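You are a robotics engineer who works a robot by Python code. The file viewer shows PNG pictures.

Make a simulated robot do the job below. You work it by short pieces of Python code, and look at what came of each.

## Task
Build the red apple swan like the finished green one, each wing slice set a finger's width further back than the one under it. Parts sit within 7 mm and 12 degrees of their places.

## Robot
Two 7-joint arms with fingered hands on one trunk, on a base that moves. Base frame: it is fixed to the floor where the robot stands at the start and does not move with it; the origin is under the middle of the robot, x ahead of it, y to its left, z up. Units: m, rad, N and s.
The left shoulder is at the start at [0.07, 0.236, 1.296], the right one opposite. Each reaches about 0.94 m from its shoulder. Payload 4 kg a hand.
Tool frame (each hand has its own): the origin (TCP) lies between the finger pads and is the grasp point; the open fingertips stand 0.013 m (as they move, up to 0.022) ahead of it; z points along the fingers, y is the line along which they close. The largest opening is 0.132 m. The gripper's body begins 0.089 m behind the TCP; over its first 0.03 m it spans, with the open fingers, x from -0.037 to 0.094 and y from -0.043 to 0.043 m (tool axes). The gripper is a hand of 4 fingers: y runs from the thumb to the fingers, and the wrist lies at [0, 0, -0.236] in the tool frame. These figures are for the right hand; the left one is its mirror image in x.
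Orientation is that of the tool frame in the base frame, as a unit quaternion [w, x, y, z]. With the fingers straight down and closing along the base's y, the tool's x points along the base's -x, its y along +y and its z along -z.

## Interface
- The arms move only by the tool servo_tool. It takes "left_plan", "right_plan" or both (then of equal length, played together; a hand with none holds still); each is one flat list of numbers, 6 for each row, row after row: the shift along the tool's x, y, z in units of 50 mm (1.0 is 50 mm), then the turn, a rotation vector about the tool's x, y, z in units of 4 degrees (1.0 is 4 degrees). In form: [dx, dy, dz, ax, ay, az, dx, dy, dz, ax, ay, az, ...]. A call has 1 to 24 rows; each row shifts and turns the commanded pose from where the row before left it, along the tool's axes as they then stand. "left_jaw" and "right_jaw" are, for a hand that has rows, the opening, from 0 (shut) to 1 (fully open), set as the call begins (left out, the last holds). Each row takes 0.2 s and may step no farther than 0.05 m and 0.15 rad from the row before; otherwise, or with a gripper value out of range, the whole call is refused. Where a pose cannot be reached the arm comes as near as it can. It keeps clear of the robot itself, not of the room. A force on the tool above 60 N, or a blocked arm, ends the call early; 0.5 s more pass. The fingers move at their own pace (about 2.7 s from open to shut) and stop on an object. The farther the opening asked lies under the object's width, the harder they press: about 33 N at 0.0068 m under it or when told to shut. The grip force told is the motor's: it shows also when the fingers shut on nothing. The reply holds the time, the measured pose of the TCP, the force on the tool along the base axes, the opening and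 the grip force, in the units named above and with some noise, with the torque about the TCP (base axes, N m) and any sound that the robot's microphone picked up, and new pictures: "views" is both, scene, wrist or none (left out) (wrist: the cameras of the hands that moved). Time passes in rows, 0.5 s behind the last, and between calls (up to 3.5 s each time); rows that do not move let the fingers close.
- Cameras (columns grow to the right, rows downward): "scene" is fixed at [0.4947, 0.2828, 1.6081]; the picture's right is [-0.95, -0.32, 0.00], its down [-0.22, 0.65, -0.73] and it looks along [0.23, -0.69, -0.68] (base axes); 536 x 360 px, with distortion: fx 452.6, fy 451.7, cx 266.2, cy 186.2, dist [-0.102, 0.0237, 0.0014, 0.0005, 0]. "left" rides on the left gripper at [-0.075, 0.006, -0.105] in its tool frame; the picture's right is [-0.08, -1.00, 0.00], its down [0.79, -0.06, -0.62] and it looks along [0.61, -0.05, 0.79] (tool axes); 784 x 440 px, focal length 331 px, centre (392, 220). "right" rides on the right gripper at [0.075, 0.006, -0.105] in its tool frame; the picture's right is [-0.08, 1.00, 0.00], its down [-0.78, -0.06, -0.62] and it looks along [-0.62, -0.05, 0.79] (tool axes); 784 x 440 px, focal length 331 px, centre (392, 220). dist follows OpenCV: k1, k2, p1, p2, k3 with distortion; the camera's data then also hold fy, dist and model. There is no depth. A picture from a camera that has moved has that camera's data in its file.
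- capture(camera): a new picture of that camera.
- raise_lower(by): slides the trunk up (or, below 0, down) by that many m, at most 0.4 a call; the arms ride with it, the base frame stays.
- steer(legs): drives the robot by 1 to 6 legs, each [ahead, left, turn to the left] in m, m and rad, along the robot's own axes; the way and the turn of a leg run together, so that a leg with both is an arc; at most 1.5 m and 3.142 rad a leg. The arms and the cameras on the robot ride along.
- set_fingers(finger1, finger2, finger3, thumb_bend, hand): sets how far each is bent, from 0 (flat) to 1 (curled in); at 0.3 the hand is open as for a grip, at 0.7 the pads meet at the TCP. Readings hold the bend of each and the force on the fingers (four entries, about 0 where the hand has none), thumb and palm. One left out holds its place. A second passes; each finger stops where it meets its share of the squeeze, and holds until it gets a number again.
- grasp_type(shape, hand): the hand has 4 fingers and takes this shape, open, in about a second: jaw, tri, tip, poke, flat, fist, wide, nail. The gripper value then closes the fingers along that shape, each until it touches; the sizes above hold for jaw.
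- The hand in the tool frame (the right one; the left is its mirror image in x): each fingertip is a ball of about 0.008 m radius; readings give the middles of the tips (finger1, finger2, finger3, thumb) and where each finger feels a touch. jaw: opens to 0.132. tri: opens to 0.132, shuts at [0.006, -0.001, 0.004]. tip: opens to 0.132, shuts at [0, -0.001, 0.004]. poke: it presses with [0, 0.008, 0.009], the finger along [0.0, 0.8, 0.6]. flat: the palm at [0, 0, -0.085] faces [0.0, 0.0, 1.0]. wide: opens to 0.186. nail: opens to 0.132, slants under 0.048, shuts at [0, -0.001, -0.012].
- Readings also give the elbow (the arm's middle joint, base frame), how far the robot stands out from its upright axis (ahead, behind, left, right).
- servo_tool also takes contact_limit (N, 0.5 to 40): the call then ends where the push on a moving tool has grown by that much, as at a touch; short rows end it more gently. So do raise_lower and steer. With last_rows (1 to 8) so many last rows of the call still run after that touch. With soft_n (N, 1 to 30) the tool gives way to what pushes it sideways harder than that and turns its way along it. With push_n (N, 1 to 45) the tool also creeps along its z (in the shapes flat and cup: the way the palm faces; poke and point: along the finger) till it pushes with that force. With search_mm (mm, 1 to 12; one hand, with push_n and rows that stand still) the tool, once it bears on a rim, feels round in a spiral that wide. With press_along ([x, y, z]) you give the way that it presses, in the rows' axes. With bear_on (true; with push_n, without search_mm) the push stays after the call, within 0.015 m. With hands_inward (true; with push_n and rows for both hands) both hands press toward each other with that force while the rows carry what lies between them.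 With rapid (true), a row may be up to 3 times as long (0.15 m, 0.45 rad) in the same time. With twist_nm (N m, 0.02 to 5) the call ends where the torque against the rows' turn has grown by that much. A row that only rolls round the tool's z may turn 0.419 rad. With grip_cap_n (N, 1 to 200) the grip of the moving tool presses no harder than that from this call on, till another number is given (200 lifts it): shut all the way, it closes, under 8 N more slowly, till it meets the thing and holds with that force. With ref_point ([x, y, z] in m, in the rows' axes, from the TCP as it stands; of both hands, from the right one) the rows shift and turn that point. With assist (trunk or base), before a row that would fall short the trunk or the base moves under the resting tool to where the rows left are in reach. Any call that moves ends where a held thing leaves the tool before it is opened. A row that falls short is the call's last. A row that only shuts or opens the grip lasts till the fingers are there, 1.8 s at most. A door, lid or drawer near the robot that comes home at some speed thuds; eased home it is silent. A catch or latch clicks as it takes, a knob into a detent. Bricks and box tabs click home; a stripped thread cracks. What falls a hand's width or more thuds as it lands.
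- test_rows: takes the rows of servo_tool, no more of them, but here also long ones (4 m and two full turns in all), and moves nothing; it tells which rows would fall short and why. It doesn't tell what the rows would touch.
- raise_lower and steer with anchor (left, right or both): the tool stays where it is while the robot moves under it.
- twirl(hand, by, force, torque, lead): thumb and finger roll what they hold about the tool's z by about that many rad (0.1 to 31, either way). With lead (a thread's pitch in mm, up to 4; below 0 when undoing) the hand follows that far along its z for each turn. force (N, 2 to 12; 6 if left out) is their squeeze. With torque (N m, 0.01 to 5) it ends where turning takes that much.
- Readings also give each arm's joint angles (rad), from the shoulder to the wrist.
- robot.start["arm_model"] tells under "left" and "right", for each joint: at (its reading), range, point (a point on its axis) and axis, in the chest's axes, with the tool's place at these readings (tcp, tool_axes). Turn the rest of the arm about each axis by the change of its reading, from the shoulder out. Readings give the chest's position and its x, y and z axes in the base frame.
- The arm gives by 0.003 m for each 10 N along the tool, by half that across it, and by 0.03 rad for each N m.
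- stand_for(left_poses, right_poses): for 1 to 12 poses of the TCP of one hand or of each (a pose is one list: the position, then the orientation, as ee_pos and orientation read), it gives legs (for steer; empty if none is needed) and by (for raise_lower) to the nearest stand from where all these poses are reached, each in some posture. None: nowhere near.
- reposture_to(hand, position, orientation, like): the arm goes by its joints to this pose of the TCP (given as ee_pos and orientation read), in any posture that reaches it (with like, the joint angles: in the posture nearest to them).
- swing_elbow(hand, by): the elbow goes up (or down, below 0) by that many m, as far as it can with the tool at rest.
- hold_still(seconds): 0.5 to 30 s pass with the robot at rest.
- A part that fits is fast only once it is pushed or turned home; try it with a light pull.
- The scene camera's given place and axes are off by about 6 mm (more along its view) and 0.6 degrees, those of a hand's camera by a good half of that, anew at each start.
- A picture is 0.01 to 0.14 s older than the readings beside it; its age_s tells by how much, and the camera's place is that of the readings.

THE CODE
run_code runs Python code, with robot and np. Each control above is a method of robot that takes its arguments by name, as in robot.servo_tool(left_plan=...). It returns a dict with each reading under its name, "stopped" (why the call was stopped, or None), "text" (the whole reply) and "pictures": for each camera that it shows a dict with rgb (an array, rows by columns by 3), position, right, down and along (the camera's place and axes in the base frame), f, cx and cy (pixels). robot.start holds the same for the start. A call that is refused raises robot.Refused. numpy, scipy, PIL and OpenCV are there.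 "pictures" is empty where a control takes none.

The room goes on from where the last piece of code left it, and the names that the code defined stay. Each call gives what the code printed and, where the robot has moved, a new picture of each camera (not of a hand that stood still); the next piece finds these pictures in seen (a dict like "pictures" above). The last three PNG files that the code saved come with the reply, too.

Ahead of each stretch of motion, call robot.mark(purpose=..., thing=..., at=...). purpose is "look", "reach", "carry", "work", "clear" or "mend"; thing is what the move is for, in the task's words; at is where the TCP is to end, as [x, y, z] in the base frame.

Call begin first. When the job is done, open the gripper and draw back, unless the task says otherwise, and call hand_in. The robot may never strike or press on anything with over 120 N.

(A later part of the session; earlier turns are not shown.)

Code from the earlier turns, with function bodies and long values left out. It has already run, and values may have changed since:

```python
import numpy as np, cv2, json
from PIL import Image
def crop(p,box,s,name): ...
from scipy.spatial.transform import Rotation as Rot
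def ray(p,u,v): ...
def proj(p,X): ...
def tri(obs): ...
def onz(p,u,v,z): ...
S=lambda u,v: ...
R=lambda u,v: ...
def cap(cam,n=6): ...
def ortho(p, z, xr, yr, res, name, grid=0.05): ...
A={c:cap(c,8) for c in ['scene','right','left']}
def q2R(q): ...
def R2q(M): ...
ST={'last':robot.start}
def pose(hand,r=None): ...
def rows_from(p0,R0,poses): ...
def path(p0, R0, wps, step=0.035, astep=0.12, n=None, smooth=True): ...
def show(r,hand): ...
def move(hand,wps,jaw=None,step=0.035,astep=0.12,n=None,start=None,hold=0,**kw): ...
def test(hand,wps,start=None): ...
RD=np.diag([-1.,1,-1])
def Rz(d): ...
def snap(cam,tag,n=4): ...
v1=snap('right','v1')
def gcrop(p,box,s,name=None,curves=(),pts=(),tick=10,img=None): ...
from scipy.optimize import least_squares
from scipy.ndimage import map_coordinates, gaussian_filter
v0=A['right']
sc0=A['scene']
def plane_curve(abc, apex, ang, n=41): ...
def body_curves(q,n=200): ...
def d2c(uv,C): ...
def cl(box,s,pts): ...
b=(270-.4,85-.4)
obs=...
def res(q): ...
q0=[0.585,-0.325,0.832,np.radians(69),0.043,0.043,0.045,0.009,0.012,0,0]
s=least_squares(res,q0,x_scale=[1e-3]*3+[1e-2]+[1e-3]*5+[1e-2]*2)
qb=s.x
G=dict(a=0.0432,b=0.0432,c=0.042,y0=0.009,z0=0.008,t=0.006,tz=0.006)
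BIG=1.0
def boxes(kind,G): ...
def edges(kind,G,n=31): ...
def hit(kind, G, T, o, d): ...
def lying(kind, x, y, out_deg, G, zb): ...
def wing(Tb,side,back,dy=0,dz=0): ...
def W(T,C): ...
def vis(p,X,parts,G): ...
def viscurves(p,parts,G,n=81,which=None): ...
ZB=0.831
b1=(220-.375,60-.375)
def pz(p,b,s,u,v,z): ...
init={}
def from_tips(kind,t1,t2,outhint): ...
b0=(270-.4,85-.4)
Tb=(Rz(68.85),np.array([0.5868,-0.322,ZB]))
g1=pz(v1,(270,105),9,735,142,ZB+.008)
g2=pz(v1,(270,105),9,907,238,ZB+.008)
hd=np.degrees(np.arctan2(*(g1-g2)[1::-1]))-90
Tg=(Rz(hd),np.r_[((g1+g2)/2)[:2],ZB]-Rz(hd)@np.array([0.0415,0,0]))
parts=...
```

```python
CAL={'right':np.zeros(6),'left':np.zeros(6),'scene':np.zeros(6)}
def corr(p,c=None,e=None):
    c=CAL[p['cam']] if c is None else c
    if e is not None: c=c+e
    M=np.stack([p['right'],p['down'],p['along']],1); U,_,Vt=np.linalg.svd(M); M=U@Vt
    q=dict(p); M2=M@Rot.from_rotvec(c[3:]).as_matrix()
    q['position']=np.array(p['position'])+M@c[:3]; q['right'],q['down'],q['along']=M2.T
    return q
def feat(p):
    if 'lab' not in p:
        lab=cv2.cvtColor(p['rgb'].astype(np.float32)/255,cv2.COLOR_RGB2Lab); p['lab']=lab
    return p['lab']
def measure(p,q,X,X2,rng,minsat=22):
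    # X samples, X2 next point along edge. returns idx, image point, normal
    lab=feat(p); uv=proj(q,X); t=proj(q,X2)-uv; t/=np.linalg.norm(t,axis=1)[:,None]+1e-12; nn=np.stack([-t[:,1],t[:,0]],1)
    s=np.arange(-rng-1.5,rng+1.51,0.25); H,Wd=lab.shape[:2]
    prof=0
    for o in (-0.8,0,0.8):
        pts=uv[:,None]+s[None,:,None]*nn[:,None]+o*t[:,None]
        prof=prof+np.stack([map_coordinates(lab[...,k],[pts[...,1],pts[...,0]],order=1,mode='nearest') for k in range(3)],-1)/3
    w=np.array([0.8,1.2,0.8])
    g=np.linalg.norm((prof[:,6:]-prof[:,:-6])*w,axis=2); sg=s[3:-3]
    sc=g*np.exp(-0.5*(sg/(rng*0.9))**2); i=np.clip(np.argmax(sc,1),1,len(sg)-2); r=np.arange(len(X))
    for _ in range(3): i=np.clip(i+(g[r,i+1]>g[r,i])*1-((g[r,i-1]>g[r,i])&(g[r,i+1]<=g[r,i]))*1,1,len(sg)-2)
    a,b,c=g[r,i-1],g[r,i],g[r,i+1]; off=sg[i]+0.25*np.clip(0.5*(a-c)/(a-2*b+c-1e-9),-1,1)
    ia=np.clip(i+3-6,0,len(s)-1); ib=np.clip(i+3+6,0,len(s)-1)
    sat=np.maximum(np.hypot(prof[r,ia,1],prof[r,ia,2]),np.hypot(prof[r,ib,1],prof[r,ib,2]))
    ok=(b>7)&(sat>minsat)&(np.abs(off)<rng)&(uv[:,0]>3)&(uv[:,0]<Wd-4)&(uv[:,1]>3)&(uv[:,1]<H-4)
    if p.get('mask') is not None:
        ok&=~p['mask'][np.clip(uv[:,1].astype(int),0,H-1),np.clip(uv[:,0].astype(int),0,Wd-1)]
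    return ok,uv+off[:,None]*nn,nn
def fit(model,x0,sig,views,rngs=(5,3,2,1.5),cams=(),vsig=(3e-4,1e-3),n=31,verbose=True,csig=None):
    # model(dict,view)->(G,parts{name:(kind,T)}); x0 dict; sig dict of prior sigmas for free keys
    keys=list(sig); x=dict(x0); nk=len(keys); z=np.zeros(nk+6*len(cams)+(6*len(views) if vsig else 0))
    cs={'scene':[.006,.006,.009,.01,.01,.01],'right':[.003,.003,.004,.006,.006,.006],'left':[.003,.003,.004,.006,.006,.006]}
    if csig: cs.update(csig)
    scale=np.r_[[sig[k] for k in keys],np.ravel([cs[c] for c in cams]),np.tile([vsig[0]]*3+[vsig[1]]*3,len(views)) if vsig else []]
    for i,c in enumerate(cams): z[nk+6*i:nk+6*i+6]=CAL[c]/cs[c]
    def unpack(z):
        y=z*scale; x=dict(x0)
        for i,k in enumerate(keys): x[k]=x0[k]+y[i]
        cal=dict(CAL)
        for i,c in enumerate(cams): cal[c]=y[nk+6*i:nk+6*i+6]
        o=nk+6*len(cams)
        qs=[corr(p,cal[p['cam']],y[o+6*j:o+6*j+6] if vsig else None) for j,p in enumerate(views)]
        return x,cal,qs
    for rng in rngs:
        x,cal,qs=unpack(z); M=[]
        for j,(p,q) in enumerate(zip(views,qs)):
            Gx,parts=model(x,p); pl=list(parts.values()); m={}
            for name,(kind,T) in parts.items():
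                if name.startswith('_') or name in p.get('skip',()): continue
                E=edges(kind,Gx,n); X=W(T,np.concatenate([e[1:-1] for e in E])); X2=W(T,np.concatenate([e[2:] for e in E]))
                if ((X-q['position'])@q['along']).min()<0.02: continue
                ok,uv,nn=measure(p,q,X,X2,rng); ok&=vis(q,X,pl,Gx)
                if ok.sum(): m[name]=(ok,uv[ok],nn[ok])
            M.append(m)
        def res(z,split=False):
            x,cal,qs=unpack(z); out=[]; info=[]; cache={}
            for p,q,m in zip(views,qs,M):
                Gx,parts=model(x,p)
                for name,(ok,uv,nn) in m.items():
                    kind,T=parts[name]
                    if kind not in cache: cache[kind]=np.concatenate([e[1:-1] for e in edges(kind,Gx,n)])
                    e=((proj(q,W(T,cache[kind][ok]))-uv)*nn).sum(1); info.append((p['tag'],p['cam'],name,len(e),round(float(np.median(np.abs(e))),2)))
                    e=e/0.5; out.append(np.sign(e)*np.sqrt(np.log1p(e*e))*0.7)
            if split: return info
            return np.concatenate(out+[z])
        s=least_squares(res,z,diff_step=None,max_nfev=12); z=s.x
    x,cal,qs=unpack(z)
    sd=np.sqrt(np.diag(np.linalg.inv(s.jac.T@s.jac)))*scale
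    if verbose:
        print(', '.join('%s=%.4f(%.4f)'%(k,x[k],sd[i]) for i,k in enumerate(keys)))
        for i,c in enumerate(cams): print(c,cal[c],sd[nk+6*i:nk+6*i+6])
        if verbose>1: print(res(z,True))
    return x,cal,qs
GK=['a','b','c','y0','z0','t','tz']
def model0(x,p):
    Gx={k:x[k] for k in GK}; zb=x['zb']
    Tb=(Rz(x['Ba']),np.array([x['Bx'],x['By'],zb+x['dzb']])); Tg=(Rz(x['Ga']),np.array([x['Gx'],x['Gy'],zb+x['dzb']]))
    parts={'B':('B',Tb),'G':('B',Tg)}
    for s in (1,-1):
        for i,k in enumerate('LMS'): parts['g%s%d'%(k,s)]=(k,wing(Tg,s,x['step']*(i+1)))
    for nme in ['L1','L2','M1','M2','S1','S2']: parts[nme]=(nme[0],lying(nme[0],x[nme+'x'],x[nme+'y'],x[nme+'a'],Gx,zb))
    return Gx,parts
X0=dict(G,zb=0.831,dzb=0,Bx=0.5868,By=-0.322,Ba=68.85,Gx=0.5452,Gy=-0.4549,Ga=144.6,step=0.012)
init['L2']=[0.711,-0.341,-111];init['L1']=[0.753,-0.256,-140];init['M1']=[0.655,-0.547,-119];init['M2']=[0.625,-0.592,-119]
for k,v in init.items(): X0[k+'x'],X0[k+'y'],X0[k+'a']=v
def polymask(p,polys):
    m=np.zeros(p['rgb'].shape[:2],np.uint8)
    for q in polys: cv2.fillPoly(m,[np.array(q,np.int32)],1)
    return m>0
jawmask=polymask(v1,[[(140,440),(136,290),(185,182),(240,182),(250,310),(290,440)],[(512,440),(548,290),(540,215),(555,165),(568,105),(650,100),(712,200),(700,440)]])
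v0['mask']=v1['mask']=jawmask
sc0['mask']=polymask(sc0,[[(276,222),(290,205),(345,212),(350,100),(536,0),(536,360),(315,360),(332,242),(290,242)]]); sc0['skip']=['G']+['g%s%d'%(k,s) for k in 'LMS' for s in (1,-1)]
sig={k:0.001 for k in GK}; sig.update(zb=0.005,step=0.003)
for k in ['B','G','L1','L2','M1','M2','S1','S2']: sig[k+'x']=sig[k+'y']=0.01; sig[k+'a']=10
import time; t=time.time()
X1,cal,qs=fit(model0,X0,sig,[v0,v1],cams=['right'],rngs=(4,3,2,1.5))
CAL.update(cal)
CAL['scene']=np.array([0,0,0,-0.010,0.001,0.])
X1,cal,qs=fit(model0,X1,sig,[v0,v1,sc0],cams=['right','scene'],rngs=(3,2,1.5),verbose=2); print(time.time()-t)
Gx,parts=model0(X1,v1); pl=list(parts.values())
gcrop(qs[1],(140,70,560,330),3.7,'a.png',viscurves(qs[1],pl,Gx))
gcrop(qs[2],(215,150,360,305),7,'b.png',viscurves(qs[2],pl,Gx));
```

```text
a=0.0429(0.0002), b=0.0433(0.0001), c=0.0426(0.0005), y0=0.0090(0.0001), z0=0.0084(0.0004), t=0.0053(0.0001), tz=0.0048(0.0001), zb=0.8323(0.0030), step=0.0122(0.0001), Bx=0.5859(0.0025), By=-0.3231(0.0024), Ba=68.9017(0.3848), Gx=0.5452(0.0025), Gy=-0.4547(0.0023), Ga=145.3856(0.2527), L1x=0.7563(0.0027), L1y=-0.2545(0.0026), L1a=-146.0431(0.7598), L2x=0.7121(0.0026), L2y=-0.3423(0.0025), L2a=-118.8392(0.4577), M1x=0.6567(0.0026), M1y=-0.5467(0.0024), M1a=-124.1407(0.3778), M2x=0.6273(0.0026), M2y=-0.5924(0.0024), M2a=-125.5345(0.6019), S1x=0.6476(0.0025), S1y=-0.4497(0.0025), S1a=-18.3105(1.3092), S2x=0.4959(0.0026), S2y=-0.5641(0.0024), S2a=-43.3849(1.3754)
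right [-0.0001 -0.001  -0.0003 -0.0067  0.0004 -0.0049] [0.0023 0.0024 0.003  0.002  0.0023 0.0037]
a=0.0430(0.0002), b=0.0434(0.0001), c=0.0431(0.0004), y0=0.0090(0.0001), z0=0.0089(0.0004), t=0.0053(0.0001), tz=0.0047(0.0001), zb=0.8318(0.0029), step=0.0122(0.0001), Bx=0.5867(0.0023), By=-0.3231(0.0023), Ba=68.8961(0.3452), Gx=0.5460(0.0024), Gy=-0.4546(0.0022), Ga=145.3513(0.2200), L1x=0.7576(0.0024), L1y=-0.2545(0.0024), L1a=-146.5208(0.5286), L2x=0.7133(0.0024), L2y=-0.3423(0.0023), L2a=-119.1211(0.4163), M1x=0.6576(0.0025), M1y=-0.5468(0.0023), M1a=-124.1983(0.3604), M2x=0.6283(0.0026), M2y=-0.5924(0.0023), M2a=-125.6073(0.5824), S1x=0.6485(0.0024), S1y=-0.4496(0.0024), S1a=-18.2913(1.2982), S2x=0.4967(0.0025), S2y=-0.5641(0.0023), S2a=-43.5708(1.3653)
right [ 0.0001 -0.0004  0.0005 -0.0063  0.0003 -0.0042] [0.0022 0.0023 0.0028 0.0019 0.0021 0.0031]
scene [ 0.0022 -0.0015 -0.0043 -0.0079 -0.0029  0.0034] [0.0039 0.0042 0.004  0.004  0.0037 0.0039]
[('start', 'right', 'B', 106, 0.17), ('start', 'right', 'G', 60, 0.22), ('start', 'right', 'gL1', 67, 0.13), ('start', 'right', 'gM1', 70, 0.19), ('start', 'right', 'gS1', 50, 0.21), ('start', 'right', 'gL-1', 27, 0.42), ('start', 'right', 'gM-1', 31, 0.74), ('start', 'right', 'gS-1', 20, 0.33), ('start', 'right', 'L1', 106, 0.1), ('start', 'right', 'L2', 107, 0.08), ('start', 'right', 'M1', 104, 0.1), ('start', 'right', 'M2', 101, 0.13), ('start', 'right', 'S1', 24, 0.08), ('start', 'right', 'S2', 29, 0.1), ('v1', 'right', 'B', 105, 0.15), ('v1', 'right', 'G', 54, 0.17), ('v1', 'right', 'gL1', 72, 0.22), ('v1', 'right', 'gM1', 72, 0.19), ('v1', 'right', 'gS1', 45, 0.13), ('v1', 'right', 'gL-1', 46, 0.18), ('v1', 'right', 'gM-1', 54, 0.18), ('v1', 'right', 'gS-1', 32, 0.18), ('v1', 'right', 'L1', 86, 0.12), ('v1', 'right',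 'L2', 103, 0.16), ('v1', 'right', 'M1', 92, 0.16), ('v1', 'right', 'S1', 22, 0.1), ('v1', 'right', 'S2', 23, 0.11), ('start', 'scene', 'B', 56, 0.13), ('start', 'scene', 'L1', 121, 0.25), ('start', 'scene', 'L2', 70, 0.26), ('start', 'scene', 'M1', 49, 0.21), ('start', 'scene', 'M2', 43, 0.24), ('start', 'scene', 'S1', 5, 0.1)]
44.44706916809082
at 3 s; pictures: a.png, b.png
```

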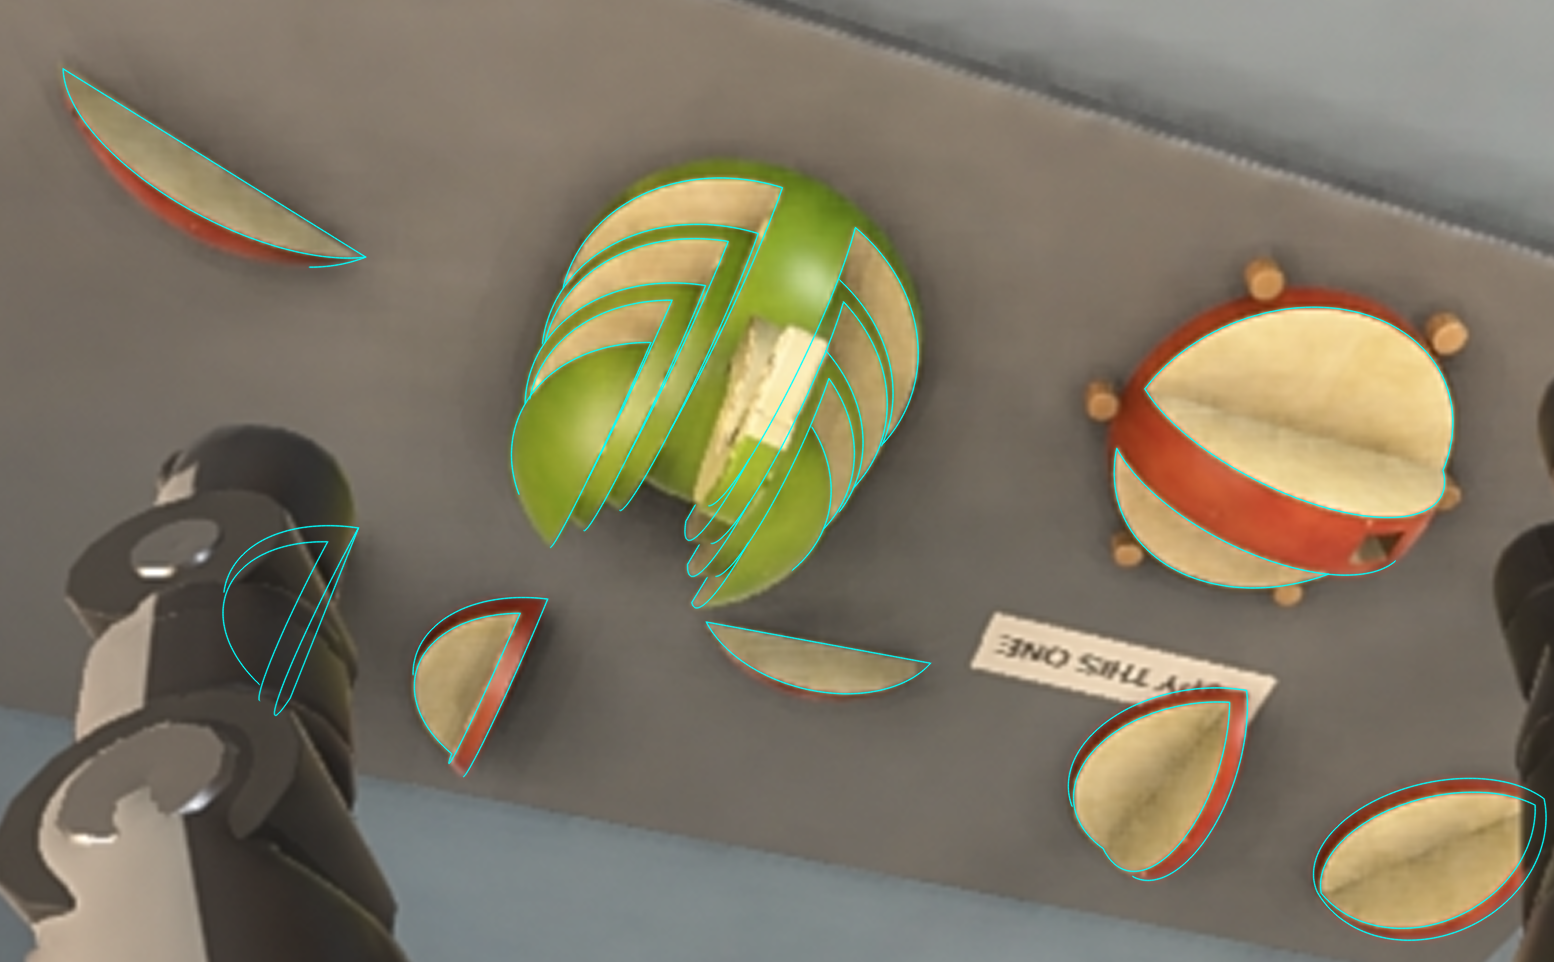

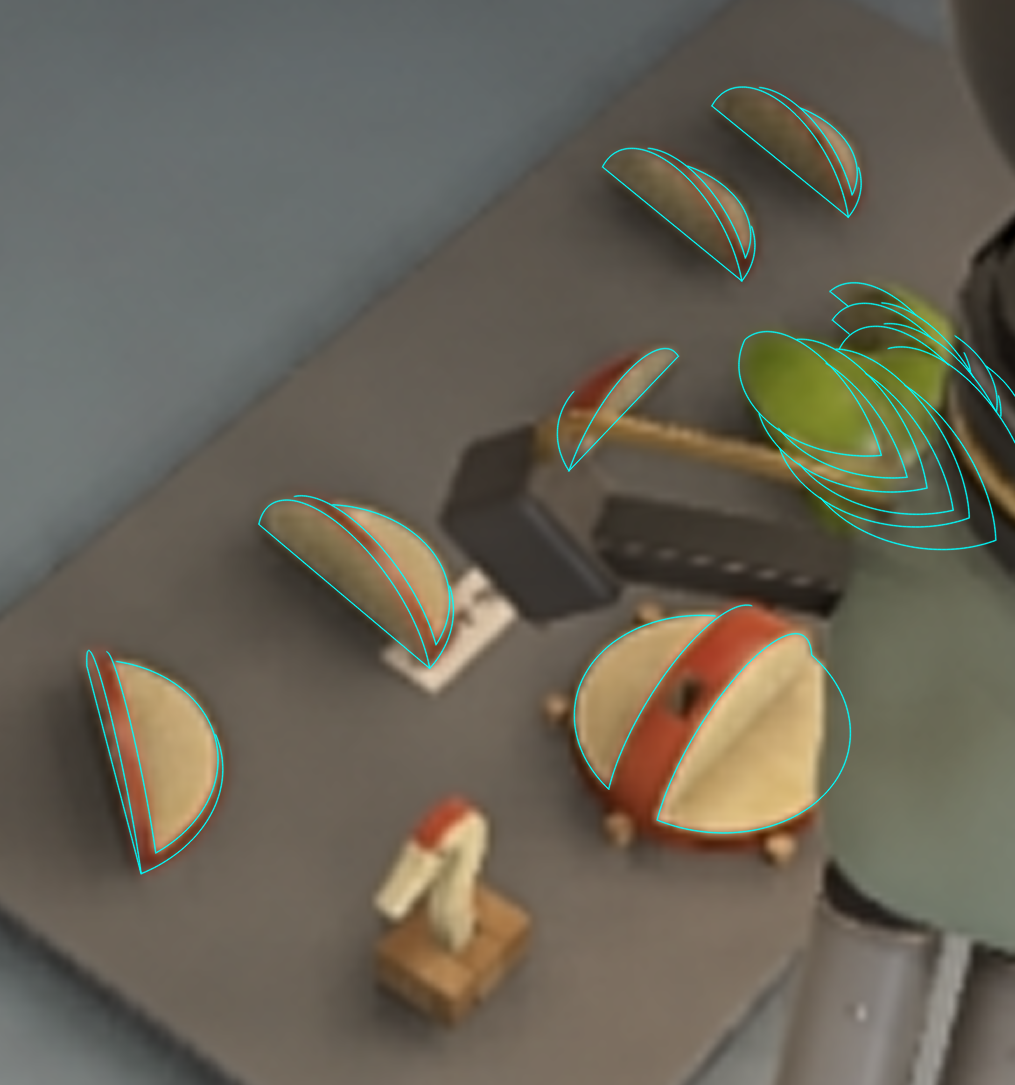

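```python
CAL.update(cal)
AM=robot.start['arm_model']
def fk(hand,q,full=False):
    m=AM[hand]; Rm=np.eye(3); t=np.zeros(3); pts=[];axs=[]
    for i in range(7):
        a=np.array(m['axis'][i]); a=a/np.linalg.norm(a); p=np.array(m['point'][i])
        pts.append(Rm@p+t); axs.append(Rm@a)
        Ri=Rot.from_rotvec(a*(q[i]-m['at'][i])).as_matrix()
        t=Rm@(p-Ri@p)+t; Rm=Rm@Ri
    P=Rm@np.array(m['tcp'])+t; Rt=Rm@np.array(m['tool_axes']).T
    return (P,Rt,np.array(pts),np.array(axs)) if full else (P,Rt)
r=ST['last']; P,Rt=fk('right',r['right_joint angles']); C=np.array(r['chest axes']).T
print(C@P+r['chest position'],r['right_ee_pos'],Rt)
def ik(hand,P,Rt,chest,yaw=0,q0=None,tries=1):
    rg=np.array(AM[hand]['range']); mid=rg.mean(1); half=(rg[:,1]-rg[:,0])/2
    Pc=Rz(-yaw)@(np.array(P)-chest); Rc=Rz(-yaw)@Rt; best=None
    for k in range(tries):
        q=np.array(q0 if (q0 is not None and k==0) else mid+half*np.random.uniform(-.7,.7,7))
        def f(q):
            p,Rr=fk(hand,q); return np.r_[(p-Pc)*300,Rot.from_matrix(Rr@Rc.T).as_rotvec()*100,((q-mid)/half)**3]
        s=least_squares(f,np.clip(q,rg[:,0]+1e-3,rg[:,1]-1e-3),bounds=(rg[:,0],rg[:,1]),max_nfev=40)
        if best is None or s.cost<best.cost: best=s
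    q=best.x; return q,np.linalg.norm(best.fun[:3])/300,np.min(np.minimum(q-rg[:,0],rg[:,1]-q))
tg={'L2':([0.712,-0.345,0.86],-21),'L1':([0.755,-0.256,0.86],124),'M1':([0.657,-0.548,0.855],-34),'M2':([0.627,-0.594,0.855],145),'S1':([0.652,-0.45,0.845],72),'S2':([0.50,-0.567,0.845],46),'body':([0.575,-0.355,0.87],69),'neck':([0.635,-0.228,0.89],69)}
qn=np.array(r['right_joint angles'])
for chest,yaw in [((0.005,0,1.296),0),((0.005,0,1.1),0),((0.13,-0.05,1.296),0),((0.13,-0.05,1.15),0),((0.13,-0.05,1.05),0),((0.13,-0.05,1.15),-21),((0.10,-0.18,1.15),0),((0.10,-0.18,1.05),0)]:
    print(chest,yaw)
    for k,(P,ps) in tg.items():
        q,e,m=ik('right',P,Rz(ps)@RD,np.array(chest),yaw,qn); print('  ',k,q.round(2),round(e,3),round(m,2))
```

```text
[ 0.4808 -0.4024  0.9983] [0.4829, -0.4033, 0.995] [[-1.      0.0001  0.0046]
 [ 0.0001  1.     -0.0025]
 [-0.0046 -0.0025 -1.    ]]
(0.005, 0, 1.296) 0
   L2 [-1.15  2.57  0.42  1.41 -0.55  0.4   1.27] 0.092 0.0
   L1 [-1.15  2.57  0.56  1.47 -0.59  0.32 -1.2 ] 0.133 0.0
   M1 [-1.15  2.57 -0.03  1.23 -0.2   0.6   1.49] 0.069 0.0
   M2 [-1.15  2.5  -0.06  1.2  -0.19  0.61 -1.71] 0.063 0.0
   S1 [-1.15  2.57  0.17  1.36 -0.37  0.48 -0.36] 0.061 0.0
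   S2 [-1.15  2.35  0.02  1.37 -0.35  0.48 -0.14] 0.0 0.0
   body [-1.15  2.57  0.37  1.56 -0.59  0.35 -0.25] 0.013 0.0
   neck [-1.15  2.57  0.65  1.63 -0.74  0.27 -0.17] 0.063 0.0
(0.005, 0, 1.1) 0
   L2 [-1.15  2.57  0.89  1.11 -1.22  0.48  0.9 ] 0.037 0.0
   L1 [-1.15  2.57  0.98  1.25 -1.13  0.4  -1.46] 0.074 0.0
   M1 [-1.15  2.57  0.34  0.77 -0.99  0.92  0.87] 0.01 0.0
   M2 [-1.12  2.57  0.06  0.78 -0.68  1.09 -2.09] 0.0 0.0
   S1 [-1.15  2.57  0.65  0.95 -1.2   0.68 -0.92] 0.002 0.0
   S2 [-0.64  2.25  0.11  1.48 -0.97  0.59 -0.44] 0.0 0.31
   body [-0.85  2.49  0.58  1.58 -1.07  0.55 -0.42] 0.0 0.08
   neck [-1.15  2.57  1.17  1.41 -1.4   0.36 -0.4 ] 0.021 0.0
(0.13, -0.05, 1.296) 0
   L2 [-1.15  2.57  0.47  1.65 -0.63  0.27  1.39] 0.037 0.0
   L1 [-1.15  2.57  0.61  1.69 -0.67  0.22 -1.08] 0.083 0.0
   M1 [-1.15  2.44  0.13  1.43 -0.44  0.44  1.35] 0.0 0.0
   M2 [-1.13  2.28  0.17  1.42 -0.55  0.42 -1.95] 0.0 0.02
   S1 [-1.15  2.56  0.2   1.61 -0.43  0.31 -0.3 ] 0.0 0.0
   S2 [-0.79  1.94  0.02  1.84 -0.74  0.06 -0.34] 0.0 0.36
   body [-1.13  2.4   0.5   1.99 -0.76  0.03 -0.13] 0.0 0.02
   neck [-1.15  2.57  0.71  1.94 -0.81  0.11  0.05] 0.035 0.0
(0.13, -0.05, 1.15) 0
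   L2 [-1.03  2.56  0.7   1.57 -1.01  0.45  1.28] 0.0 0.01
   L1 [-1.15  2.57  0.96  1.56 -1.12  0.34 -1.2 ] 0.032 0.0
   M1 [-0.82  2.3   0.29  1.53 -0.93  0.5   1.13] 0.0 0.27
   M2 [-0.71  2.25  0.14  1.54 -0.88  0.52 -2.07] 0.0 0.32
   S1 [-0.86  2.34  0.44  1.73 -0.94  0.39 -0.48] 0.0 0.22
   S2 [-0.17  2.08 -0.27  2.   -0.95  0.27 -0.31] 0.0 0.49
   body [-0.74  2.33  0.54  2.12 -1.    0.28 -0.1 ] 0.0 0.23
   neck [-1.06  2.57  1.02  1.89 -1.2   0.33  0.05] 0.0 0.0
(0.13, -0.05, 1.05) 0
   L2 [-0.87  2.57  0.76  1.54 -1.2   0.58  1.2 ] 0.0 0.0
   L1 [-1.15  2.57  1.24  1.44 -1.45  0.35 -1.32] 0.025 0.0
   M1 [-0.62  2.37  0.25  1.51 -1.07  0.66  1.06] 0.0 0.2
   M2 [-0.52  2.34  0.08  1.52 -1.01  0.68 -2.14] 0.0 0.23
   S1 [-0.64  2.39  0.43  1.72 -1.08  0.56 -0.53] 0.0 0.18
   S2 [ 0.01  2.22 -0.26  2.01 -1.06  0.49 -0.33] 0.0 0.34
   body [-0.49  2.36  0.55  2.11 -1.1   0.53 -0.12] 0.0 0.2
   neck [-0.91  2.57  1.12  1.84 -1.36  0.51 -0.01] 0.0 0.0
(0.13, -0.05, 1.15) -21
   L2 [-1.15  2.57  1.06  1.71 -1.01  0.26  1.17] 0.098 0.0
   L1 [-1.15  2.57  1.1   1.8  -0.92  0.22 -1.26] 0.15 0.0
   M1 [-1.15  2.57  0.85  1.37 -1.07  0.41  1.02] 0.035 0.0
   M2 [-1.15  2.57  0.78  1.27 -1.08  0.48 -2.2 ] 0.019 0.0
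   S1 [-1.15  2.57  0.94  1.59 -1.06  0.32 -0.61] 0.044 0.0
   S2 [-0.92  2.41  0.55  1.75 -0.95  0.37 -0.28] 0.0 0.16
   body [-1.15  2.57  1.11  1.88 -1.18  0.26 -0.28] 0.026 0.0
   neck [-1.15  2.57  1.23  1.97 -1.08  0.24 -0.14] 0.097 0.0
(0.1, -0.18, 1.15) 0
   L2 [-1.15  2.57  1.01  1.65 -1.11  0.3   1.43] 0.041 0.0
   L1 [-1.15  2.57  1.05  1.69 -1.01  0.27 -1.02] 0.096 0.0
   M1 [-0.94  2.44  0.55  1.63 -0.97  0.44  1.4 ] 0.0 0.13
   M2 [-0.83  2.35  0.42  1.69 -0.94  0.42 -1.79] 0.0 0.22
   S1 [-1.03  2.54  0.72  1.71 -0.99  0.37 -0.23] 0.0 0.02
   S2 [-0.54  2.16  0.22  2.18 -0.97  0.2   0.09] 0.0 0.34
   body [-1.02  2.57  0.94  2.01 -1.1   0.28  0.15] 0.0 0.0
   neck [-1.15  2.57  1.2   1.93 -1.16  0.25  0.16] 0.063 0.0
(0.1, -0.18, 1.05) 0
   L2 [-1.15  2.57  1.28  1.55 -1.43  0.34  1.33] 0.033 0.0
   L1 [-1.15  2.57  1.28  1.62 -1.26  0.31 -1.08] 0.084 0.0
   M1 [-0.74  2.47  0.53  1.61 -1.1   0.6   1.35] 0.0 0.09
   M2 [-0.63  2.4   0.39  1.68 -1.08  0.6  -1.84] 0.0 0.17
   S1 [-0.83  2.56  0.73  1.71 -1.11  0.54 -0.27] 0.0 0.01
   S2 [-0.25  2.24  0.2   2.19 -1.08  0.45  0.08] 0.0 0.33
   body [-0.81  2.57  0.98  2.   -1.19  0.51  0.13] 0.0 0.0
   neck [-1.15  2.57  1.46  1.86 -1.42  0.35  0.12] 0.058 0.0
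at 3 s; pictures: none, as the robot has not moved
```

```python
qalt=np.array([2.2,0.5,-1.9,1.5,-1.2,0.4,0.])
print(AM['right']['range'])
for k,(P,ps) in list(tg.items()):
    q,e,m=ik('right',P,Rz(ps)@RD,np.array((0.005,0,1.296)),0,None,8); print('  ',k,q.round(2),round(e,3),round(m,2))
for chest,yaw in [((0.13,0.0,1.2),20),((0.15,0.0,1.15),30),((0.13,-0.05,1.15),35),((0.13,-0.05,1.2),45),((0.18,0.05,1.15),10)]:
    print(chest,yaw)
    for k,(P,ps) in tg.items():
        q,e,m=ik('right',P,Rz(ps)@RD,np.array(chest),yaw,qn); print('  ',k,q.round(2),round(e,3),round(m,2))
```

```text
[[-1.15192, 2.96706], [-0.40143, 2.56563], [-2.56563, 2.56563], [0.03491, 2.51327], [-1.46608, 1.46608], [-2.00713, 2.00713], [-3.00197, 3.00197]]
   L2 [ 1.    0.22  0.11  0.52 -0.75 -1.53 -0.7 ] 0.0 0.48
   L1 [ 1.18  0.03  0.02  0.2   0.02 -1.38  2.5 ] 0.003 0.17
   M1 [ 0.95  0.45  0.28  0.5  -0.35 -1.51 -1.15] 0.0 0.46
   M2 [ 0.94  0.44  0.32  0.51  0.41 -1.52  1.24] 0.0 0.47
   S1 [ 0.92  0.19  0.16  0.63  1.06 -1.56  2.14] 0.0 0.4
   S2 [ 1.43  1.15 -1.85  1.19 -1.17  0.09 -0.73] 0.0 0.29
   body [ 1.6   0.79 -2.01  1.39 -1.16  0.1  -0.6 ] 0.0 0.3
   neck [ 0.61 -0.09  0.21  1.32 -0.53 -1.97 -2.4 ] 0.0 0.04
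(0.13, 0.0, 1.2) 20
   L2 [-0.58  2.09  0.04  1.79 -0.9   0.3   1.2 ] 0.0 0.48
   L1 [-0.85  2.26  0.32  1.71 -0.87  0.35 -1.14] 0.0 0.3
   M1 [-0.07  1.99 -0.68  1.55 -0.83  0.43  0.96] 0.0 0.58
   M2 [-0.18  2.11 -0.88  1.54 -0.5   0.55 -2.09] 0.0 0.46
   S1 [-0.1   1.99 -0.53  1.81 -0.87  0.27 -0.66] 0.0 0.58
   S2 [ 0.54  2.18 -1.4   1.91 -0.71  0.27 -0.55] 0.0 0.38
   body [ 0.13  2.05 -0.61  2.25 -0.93  0.11 -0.32] 0.0 0.27
   neck [-0.54  2.15  0.21  2.18 -0.97  0.19  0.04] 0.0 0.33
(0.15, 0.0, 1.15) 30
   L2 [ 0.15  2.11 -0.65  1.97 -0.94  0.33  1.18] 0.0 0.45
   L1 [-0.27  2.11 -0.17  1.92 -0.96  0.34 -1.16] 0.0 0.46
   M1 [ 0.45  2.19 -1.25  1.67 -0.82  0.49  0.9 ] 0.0 0.38
   M2 [ 0.11  2.27 -1.4   1.64 -0.31  0.63 -2.08] 0.0 0.29
   S1 [ 0.5   2.19 -1.14  1.95 -0.88  0.32 -0.73] 0.0 0.37
   S2 [-0.37  2.37 -1.73  1.96  0.52  0.41 -0.19] 0.0 0.2
   body [ 0.7   2.3  -1.1   2.38 -1.02  0.2  -0.41] 0.0 0.14
   neck [ 0.16  2.15 -0.38  2.37 -1.03  0.27  0.03] 0.0 0.14
(0.13, -0.05, 1.15) 35
   L2 [ 0.18  2.12 -0.68  2.   -0.94  0.32  1.27] 0.0 0.45
   L1 [-0.25  2.11 -0.18  1.92 -0.96  0.34 -1.08] 0.0 0.46
   M1 [ 0.53  2.24 -1.31  1.75 -0.83  0.44  0.98] 0.0 0.33
   M2 [ 0.26  2.31 -1.46  1.73 -0.41  0.57 -2.07] 0.0 0.25
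   S1 [ 0.55  2.22 -1.18  2.01 -0.89  0.29 -0.63] 0.0 0.35
   S2 [-0.43  2.38 -1.77  2.06  0.6   0.34 -0.14] 0.0 0.19
   body [ 0.71  2.3  -1.09  2.42 -1.02  0.19 -0.28] 0.0 0.09
   neck [ 0.12  2.14 -0.34  2.37 -1.03  0.27  0.14] 0.0 0.15
(0.13, -0.05, 1.2) 45
   L2 [ 0.52  2.15 -1.22  2.01 -0.83  0.22  1.2 ] 0.0 0.41
   L1 [ 0.15  2.04 -0.77  1.96 -0.87  0.23 -1.13] 0.0 0.52
   M1 [-0.03  2.22 -1.71  1.73  0.16  0.5   1.37] 0.0 0.34
   M2 [-0.3   2.11 -1.86  1.62  0.61  0.48 -1.6 ] 0.0 0.45
   S1 [ 0.43  2.3  -1.57  1.98 -0.46  0.28 -0.61] 0.0 0.27
   S2 [-0.38  2.07 -2.05  1.92  0.81  0.23 -0.1 ] 0.0 0.49
   body [ 0.74  2.44 -1.52  2.39 -0.78  0.06 -0.42] 0.0 0.12
   neck [ 0.49  2.16 -0.94  2.4  -0.96  0.1   0.04] 0.0 0.11
(0.18, 0.05, 1.15) 10
   L2 [-0.56  2.18  0.15  1.83 -0.96  0.37  1.14] 0.0 0.39
   L1 [-0.8   2.33  0.43  1.77 -0.96  0.4  -1.21] 0.0 0.24
   M1 [-0.25  2.07 -0.41  1.53 -0.9   0.51  0.87] 0.0 0.49
   M2 [-0.23  2.14 -0.62  1.5  -0.71  0.61 -2.27] 0.0 0.43
   S1 [-0.21  2.07 -0.31  1.82 -0.93  0.35 -0.74] 0.0 0.49
   S2 [ 0.46  2.18 -1.14  1.87 -0.87  0.36 -0.67] 0.0 0.39
   body [ 0.1   2.12 -0.42  2.27 -1.    0.24 -0.41] 0.0 0.24
   neck [-0.47  2.21  0.32  2.24 -1.03  0.3  -0.02] 0.0 0.27
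at 3 s; pictures: none, as the robot has not moved
```

```python
for chest,yaw in [((0.13,0.0,1.296),22),((0.15,0.02,1.296),22),((0.14,0.0,1.296),28),((0.14,0.01,1.22),20)]:
    print(chest,yaw)
    for k,(P,ps) in tg.items():
        q,e,m=ik('right',P,Rz(ps)@RD,np.array(chest),yaw,qn); print('  ',k,q.round(2),round(e,3),round(m,2))
def ballcurve(q,c,r=0.008):
    d=c-q['position']; L=np.linalg.norm(d); d/=L; u=np.cross(d,[0.3,0.5,0.8]); u/=np.linalg.norm(u); v=np.cross(d,u)
    t=np.linspace(0,2*np.pi,40)[:,None]; rr=r*np.sqrt(1-(r/L)**2)
    return c-d*r*r/L+rr*(np.cos(t)*u+np.sin(t)*v)
def tips(r,hand='right'):
    p,Rm=pose(hand,r); return np.array(r[hand+'_fingertips'])@Rm.T+p
q=corr(v1)
im=(255*(v1['rgb']/255.)**0.6).astype(np.uint8)
gcrop(q,(120,160,300,330),5,'a.png',[ballcurve(q,c) for c in tips(v1['r'])],img=im)
gcrop(q,(520,90,720,300),5,'b.png',[ballcurve(q,c) for c in tips(v1['r'])],img=im);
```

```text
(0.13, 0.0, 1.296) 22
   L2 [-0.87  2.04  0.08  1.71 -0.7   0.2   1.22] 0.0 0.28
   L1 [-1.08  2.27  0.27  1.63 -0.65  0.26 -1.1 ] 0.0 0.07
   M1 [-0.08  1.77 -0.72  1.43 -0.79  0.3   0.89] 0.0 0.67
   M2 [-0.25  1.88 -0.86  1.42 -0.49  0.44 -2.14] 0.0 0.68
   S1 [-0.14  1.75 -0.56  1.69 -0.85  0.11 -0.76] 0.0 0.61
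   S2 [ 0.11  2.01 -1.42  1.8  -0.26  0.21 -0.41] 0.0 0.56
   body [ 0.02  1.86 -0.73  2.13 -0.83 -0.09 -0.41] 0.0 0.38
   neck [-0.83  2.12  0.2   2.11 -0.79 -0.    0.  ] 0.0 0.32
(0.15, 0.02, 1.296) 22
   L2 [-0.76  1.95  0.01  1.75 -0.76  0.15  1.14] 0.0 0.39
   L1 [-1.02  2.21  0.22  1.7  -0.66  0.22 -1.14] 0.0 0.13
   M1 [ 0.03  1.8  -0.9   1.45 -0.72  0.33  0.89] 0.0 0.74
   M2 [-0.23  1.9  -0.97  1.42 -0.38  0.47 -2.13] 0.0 0.66
   S1 [-0.    1.8  -0.79  1.71 -0.77  0.13 -0.77] 0.0 0.7
   S2 [ 0.03  2.02 -1.46  1.78 -0.13  0.24 -0.4 ] 0.0 0.55
   body [ 0.18  1.9  -0.94  2.16 -0.77 -0.09 -0.46] 0.0 0.36
   neck [-0.73  2.04  0.11  2.16 -0.83 -0.05 -0.05] 0.0 0.35
(0.14, 0.0, 1.296) 28
   L2 [-0.38  1.79 -0.27  1.77 -0.89  0.08  1.09] 0.0 0.57
   L1 [-0.92  2.1   0.12  1.73 -0.68  0.19 -1.14] 0.0 0.23
   M1 [ 0.17  1.88 -1.21  1.51 -0.56  0.36  0.99] 0.0 0.69
   M2 [-0.17  1.94 -1.22  1.47 -0.18  0.47 -2.  ] 0.0 0.62
   S1 [ 0.17  1.87 -1.08  1.76 -0.64  0.15 -0.7 ] 0.0 0.69
   S2 [-0.12  2.03 -1.57  1.8   0.11  0.23 -0.29] 0.0 0.54
   body [ 0.33  1.96 -1.17  2.19 -0.7  -0.1  -0.44] 0.0 0.32
   neck [-0.53  1.92 -0.07  2.19 -0.89 -0.08 -0.05] 0.0 0.33
(0.14, 0.01, 1.22) 20
   L2 [-0.59  2.05  0.01  1.8  -0.88  0.25  1.18] 0.0 0.52
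   L1 [-0.87  2.24  0.29  1.73 -0.83  0.31 -1.15] 0.0 0.28
   M1 [-0.05  1.95 -0.73  1.54 -0.8   0.4   0.94] 0.0 0.61
   M2 [-0.21  2.08 -0.91  1.53 -0.44  0.54 -2.09] 0.0 0.49
   S1 [-0.07  1.95 -0.6   1.8  -0.84  0.23 -0.69] 0.0 0.61
   S2 [ 0.48  2.16 -1.45  1.88 -0.61  0.26 -0.55] 0.0 0.41
   body [ 0.16  2.02 -0.7   2.24 -0.9   0.06 -0.36] 0.0 0.27
   neck [-0.55  2.12  0.17  2.2  -0.95  0.13  0.02] 0.0 0.31
at 3 s; pictures: a.png, b.png
```

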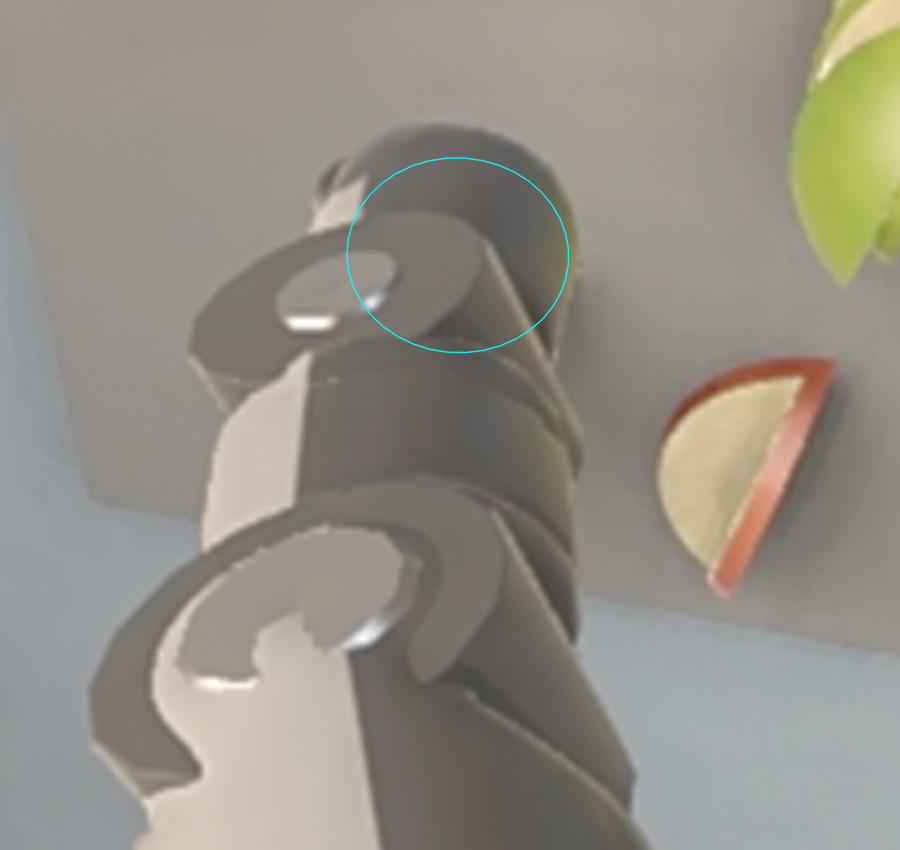

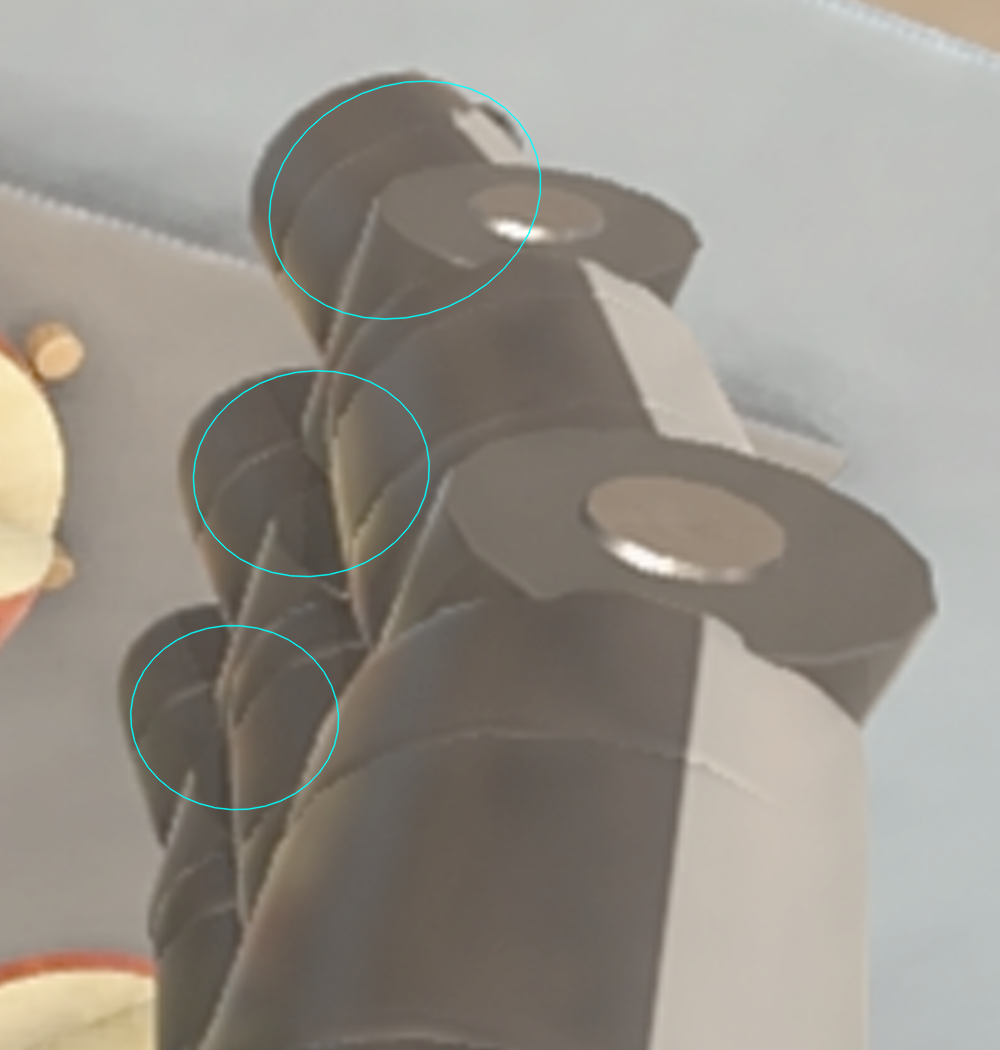

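```python
robot.mark(purpose='reach',thing='large red wing slice',at=[0.757,-0.256,0.86])
r=robot.steer(legs=[[0.136,-0.029,float(np.radians(26))]]); ST['last']=r; print(r['text'])
```

```text
time_s: 5.0
left_ee_pos: [0.5829, 0.1964, 1.148]
left_orientation: [-0.003, -0.222, 0.975, 0.0]
left_contact_force: [0.2, 0.0, -0.4]
left_ft_torque: [-0.02, -0.01, 0.0]
left_grip_width: 0.132
left_grasp_force: 0.1
left_shape: jaw
left_bend: [0.3, 0.3, 0.3, 0.3]
left_finger forces: [0.1, 0.1, 0.0, 0.1, 0.0, 0.1]
left_fingertips: [[-0.0226, 0.0737, 0.0057], [-0.0002, 0.0742, 0.0052], [0.0225, 0.074, 0.0044], [0.0002, -0.0761, 0.0034]]
left_joint angles: [2.206, 0.122, -1.868, 1.658, -1.302, 0.609, -1.616]
left_elbow: [0.3472, 0.3789, 1.4953]
right_ee_pos: [0.7478, -0.1515, 0.9946]
right_orientation: [-0.002, -0.223, 0.975, 0.0]
right_contact_force: [-0.8, 0.8, 0.0]
right_ft_torque: [-0.02, 0.03, 0.0]
right_grip_width: 0.1318
right_grasp_force: 0.1
right_shape: jaw
right_bend: [0.3, 0.3, 0.3, 0.3]
right_finger forces: [0.0, 0.1, 0.0, 0.0, 0.0, 0.0]
right_fingertips: [[0.0232, 0.0741, 0.0051], [0.0007, 0.074, 0.0053], [-0.0238, 0.0739, 0.0046], [-0.0001, -0.0746, 0.0039]]
right_joint angles: [-0.682, 2.325, 0.279, 1.913, -0.871, 0.356, 0.843]
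right_elbow: [0.5651, -0.3258, 1.4656]
trunk travel left (down, up): [-0.775, 0.165]
robot x, y, heading: [0.1372, 0.002, 0.448]
stands out: [0.588, 0.288, 0.31, 0.568]
chest position: [0.1422, 0.0034, 1.2948]
chest axes: [[0.9009, 0.434, -0.0048], [-0.434, 0.9009, 0.0013], [0.0049, 0.001, 1.0]]
at 5 s; pictures: scene, right, left
```

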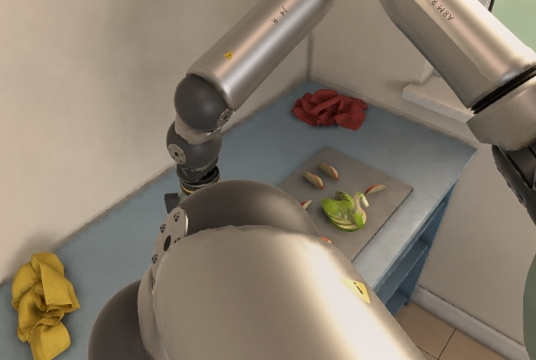

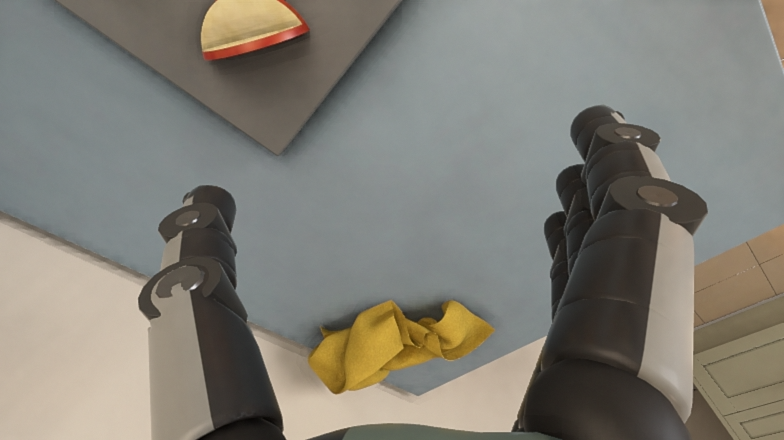

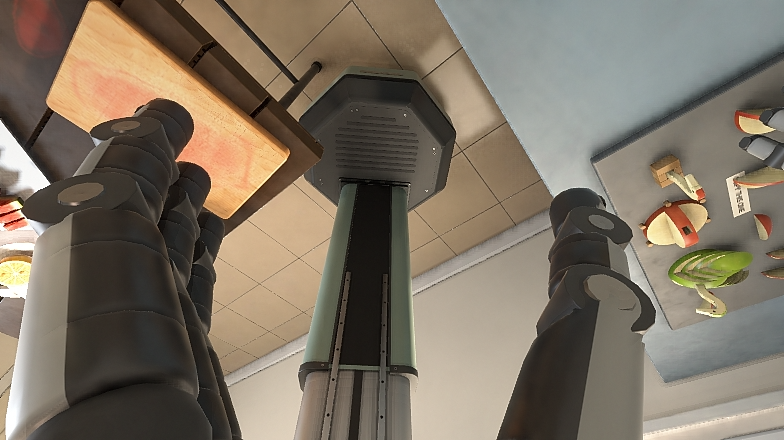

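```python
sc1=snap('scene','s1',8); lf1=snap('left','l1',8); v2=snap('right','v2',4)
gcrop(sc1,(312,178,384,240),14,'a.png')
gcrop(lf1,(630,140,784,330),6,'b.png')
r=robot.grasp_type(shape='tip',hand='right'); ST['last']=r
print({k:r[k] for k in r if k.startswith('right')})
```

```text
{'right_ee_pos': [0.7456, -0.153, 0.9945], 'right_orientation': [-0.002, -0.223, 0.975, 0.001], 'right_contact_force': [0.2, -1.0, -0.9], 'right_ft_torque': [0.02, -0.01, 0.06], 'right_grip_width': 0.1319, 'right_grasp_force': 0.0, 'right_shape': 'tip', 'right_bend': [0.04, 0.3, 0.04, 0.28], 'right_finger forces': [0.1, 0.0, 0.1, 0.0, 0.0, 0.0], 'right_fingertips': [[0.0236, 0.1005, -0.0105], [0.0007, 0.074, 0.0053], [-0.0229, 0.0996, -0.0101], [0.0006, -0.0759, 0.0038]], 'right_joint angles': [-0.681, 2.323, 0.279, 1.915, -0.873, 0.356, 0.843], 'right_elbow': [0.5705, -0.3261, 1.4671]}
at 6 s; pictures: scene, a.png, b.png
```

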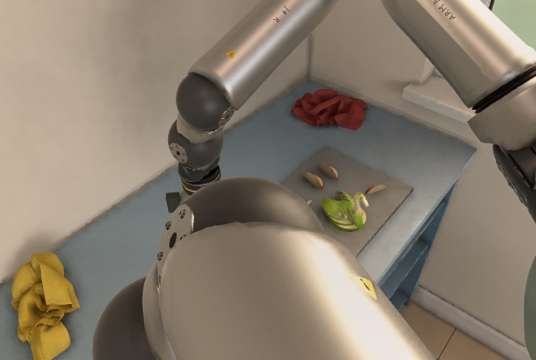

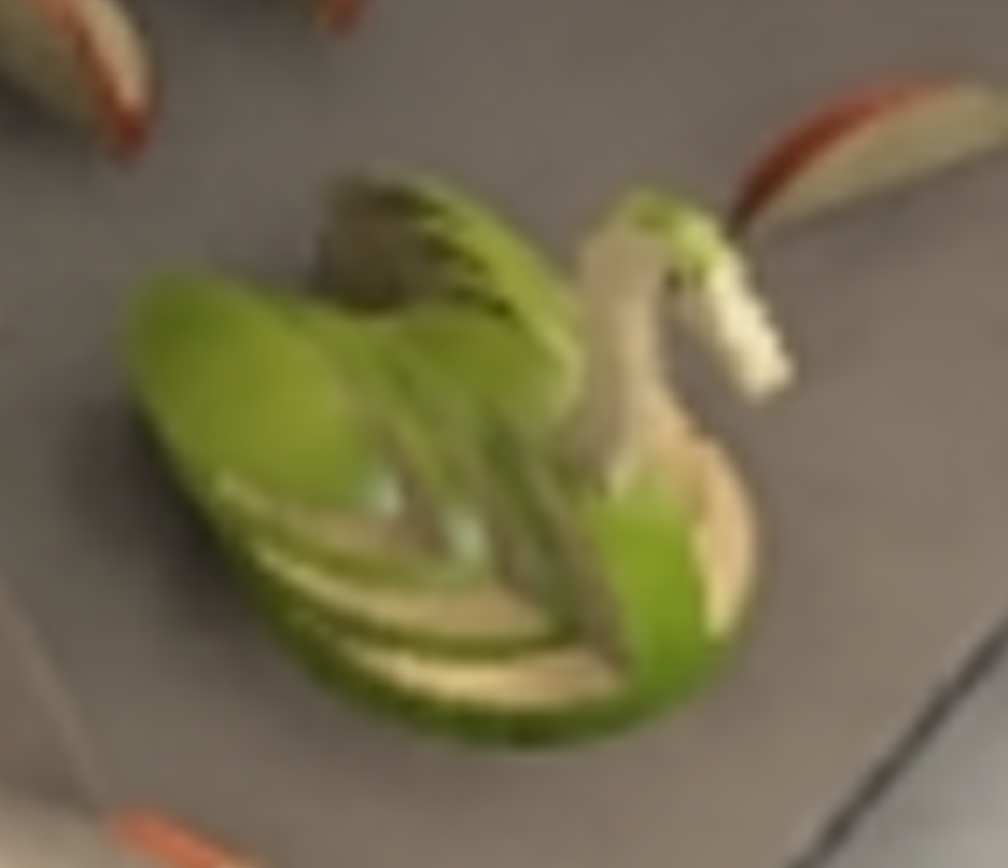

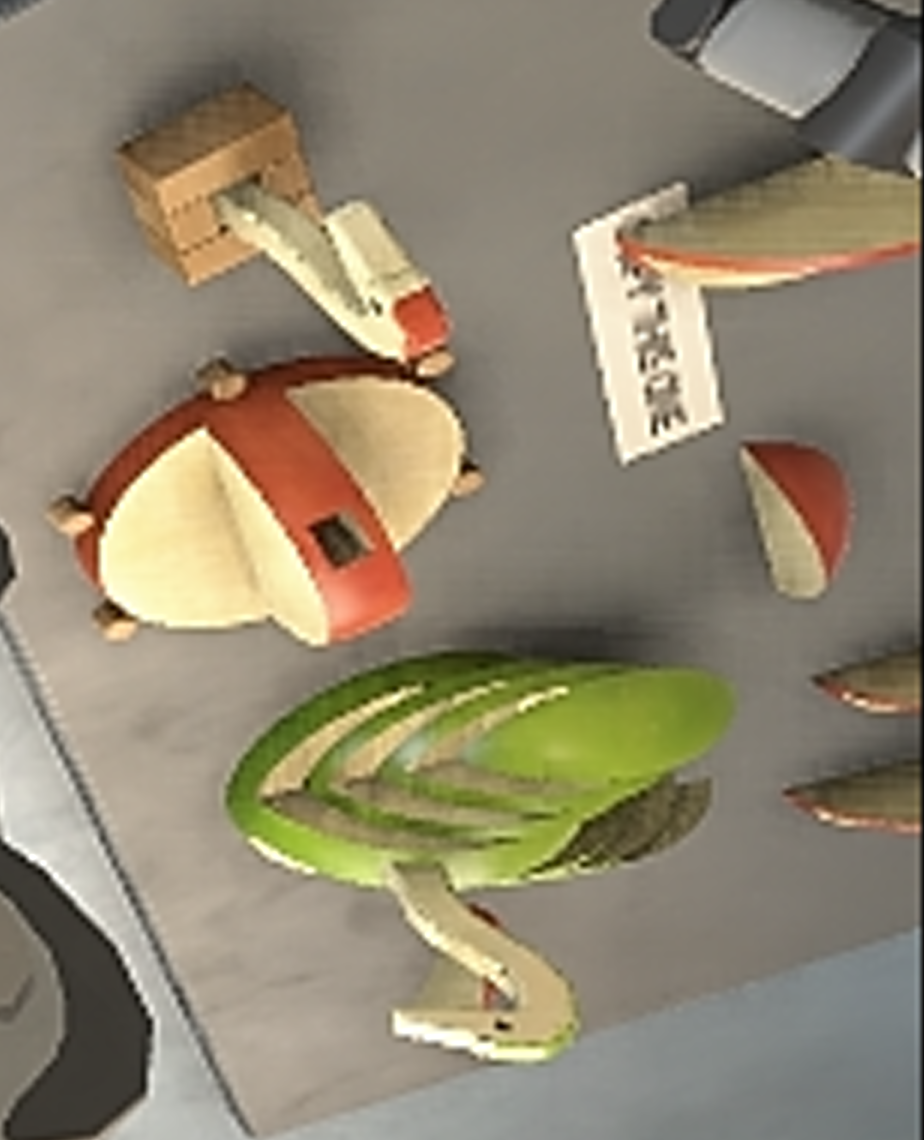

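```python
lf1['mask']=polymask(lf1,[[(735,130),(784,120),(784,175),(765,170)],[(500,440),(540,190),(610,185),(660,300),(650,440)]])
sc1['mask']=polymask(sc1,[[(0,170),(270,175),(312,215),(340,245),(440,360),(0,360)]])
v2['mask']=jawmask
gn=['g%s%d'%(k,s) for k in 'LMS' for s in (1,-1)]
lf1['skip']=['L1','M1','M2','S2']
Gx,parts=model0(X1,v1); pl=list(parts.values())
q=corr(lf1); gcrop(q,(630,140,784,330),5,'a.png',viscurves(q,pl,Gx))
q=corr(v2); gcrop(q,(180,0,330,80),8,'b.png',viscurves(q,pl,Gx));
```

```text
at 6 s; pictures: a.png, b.png
```

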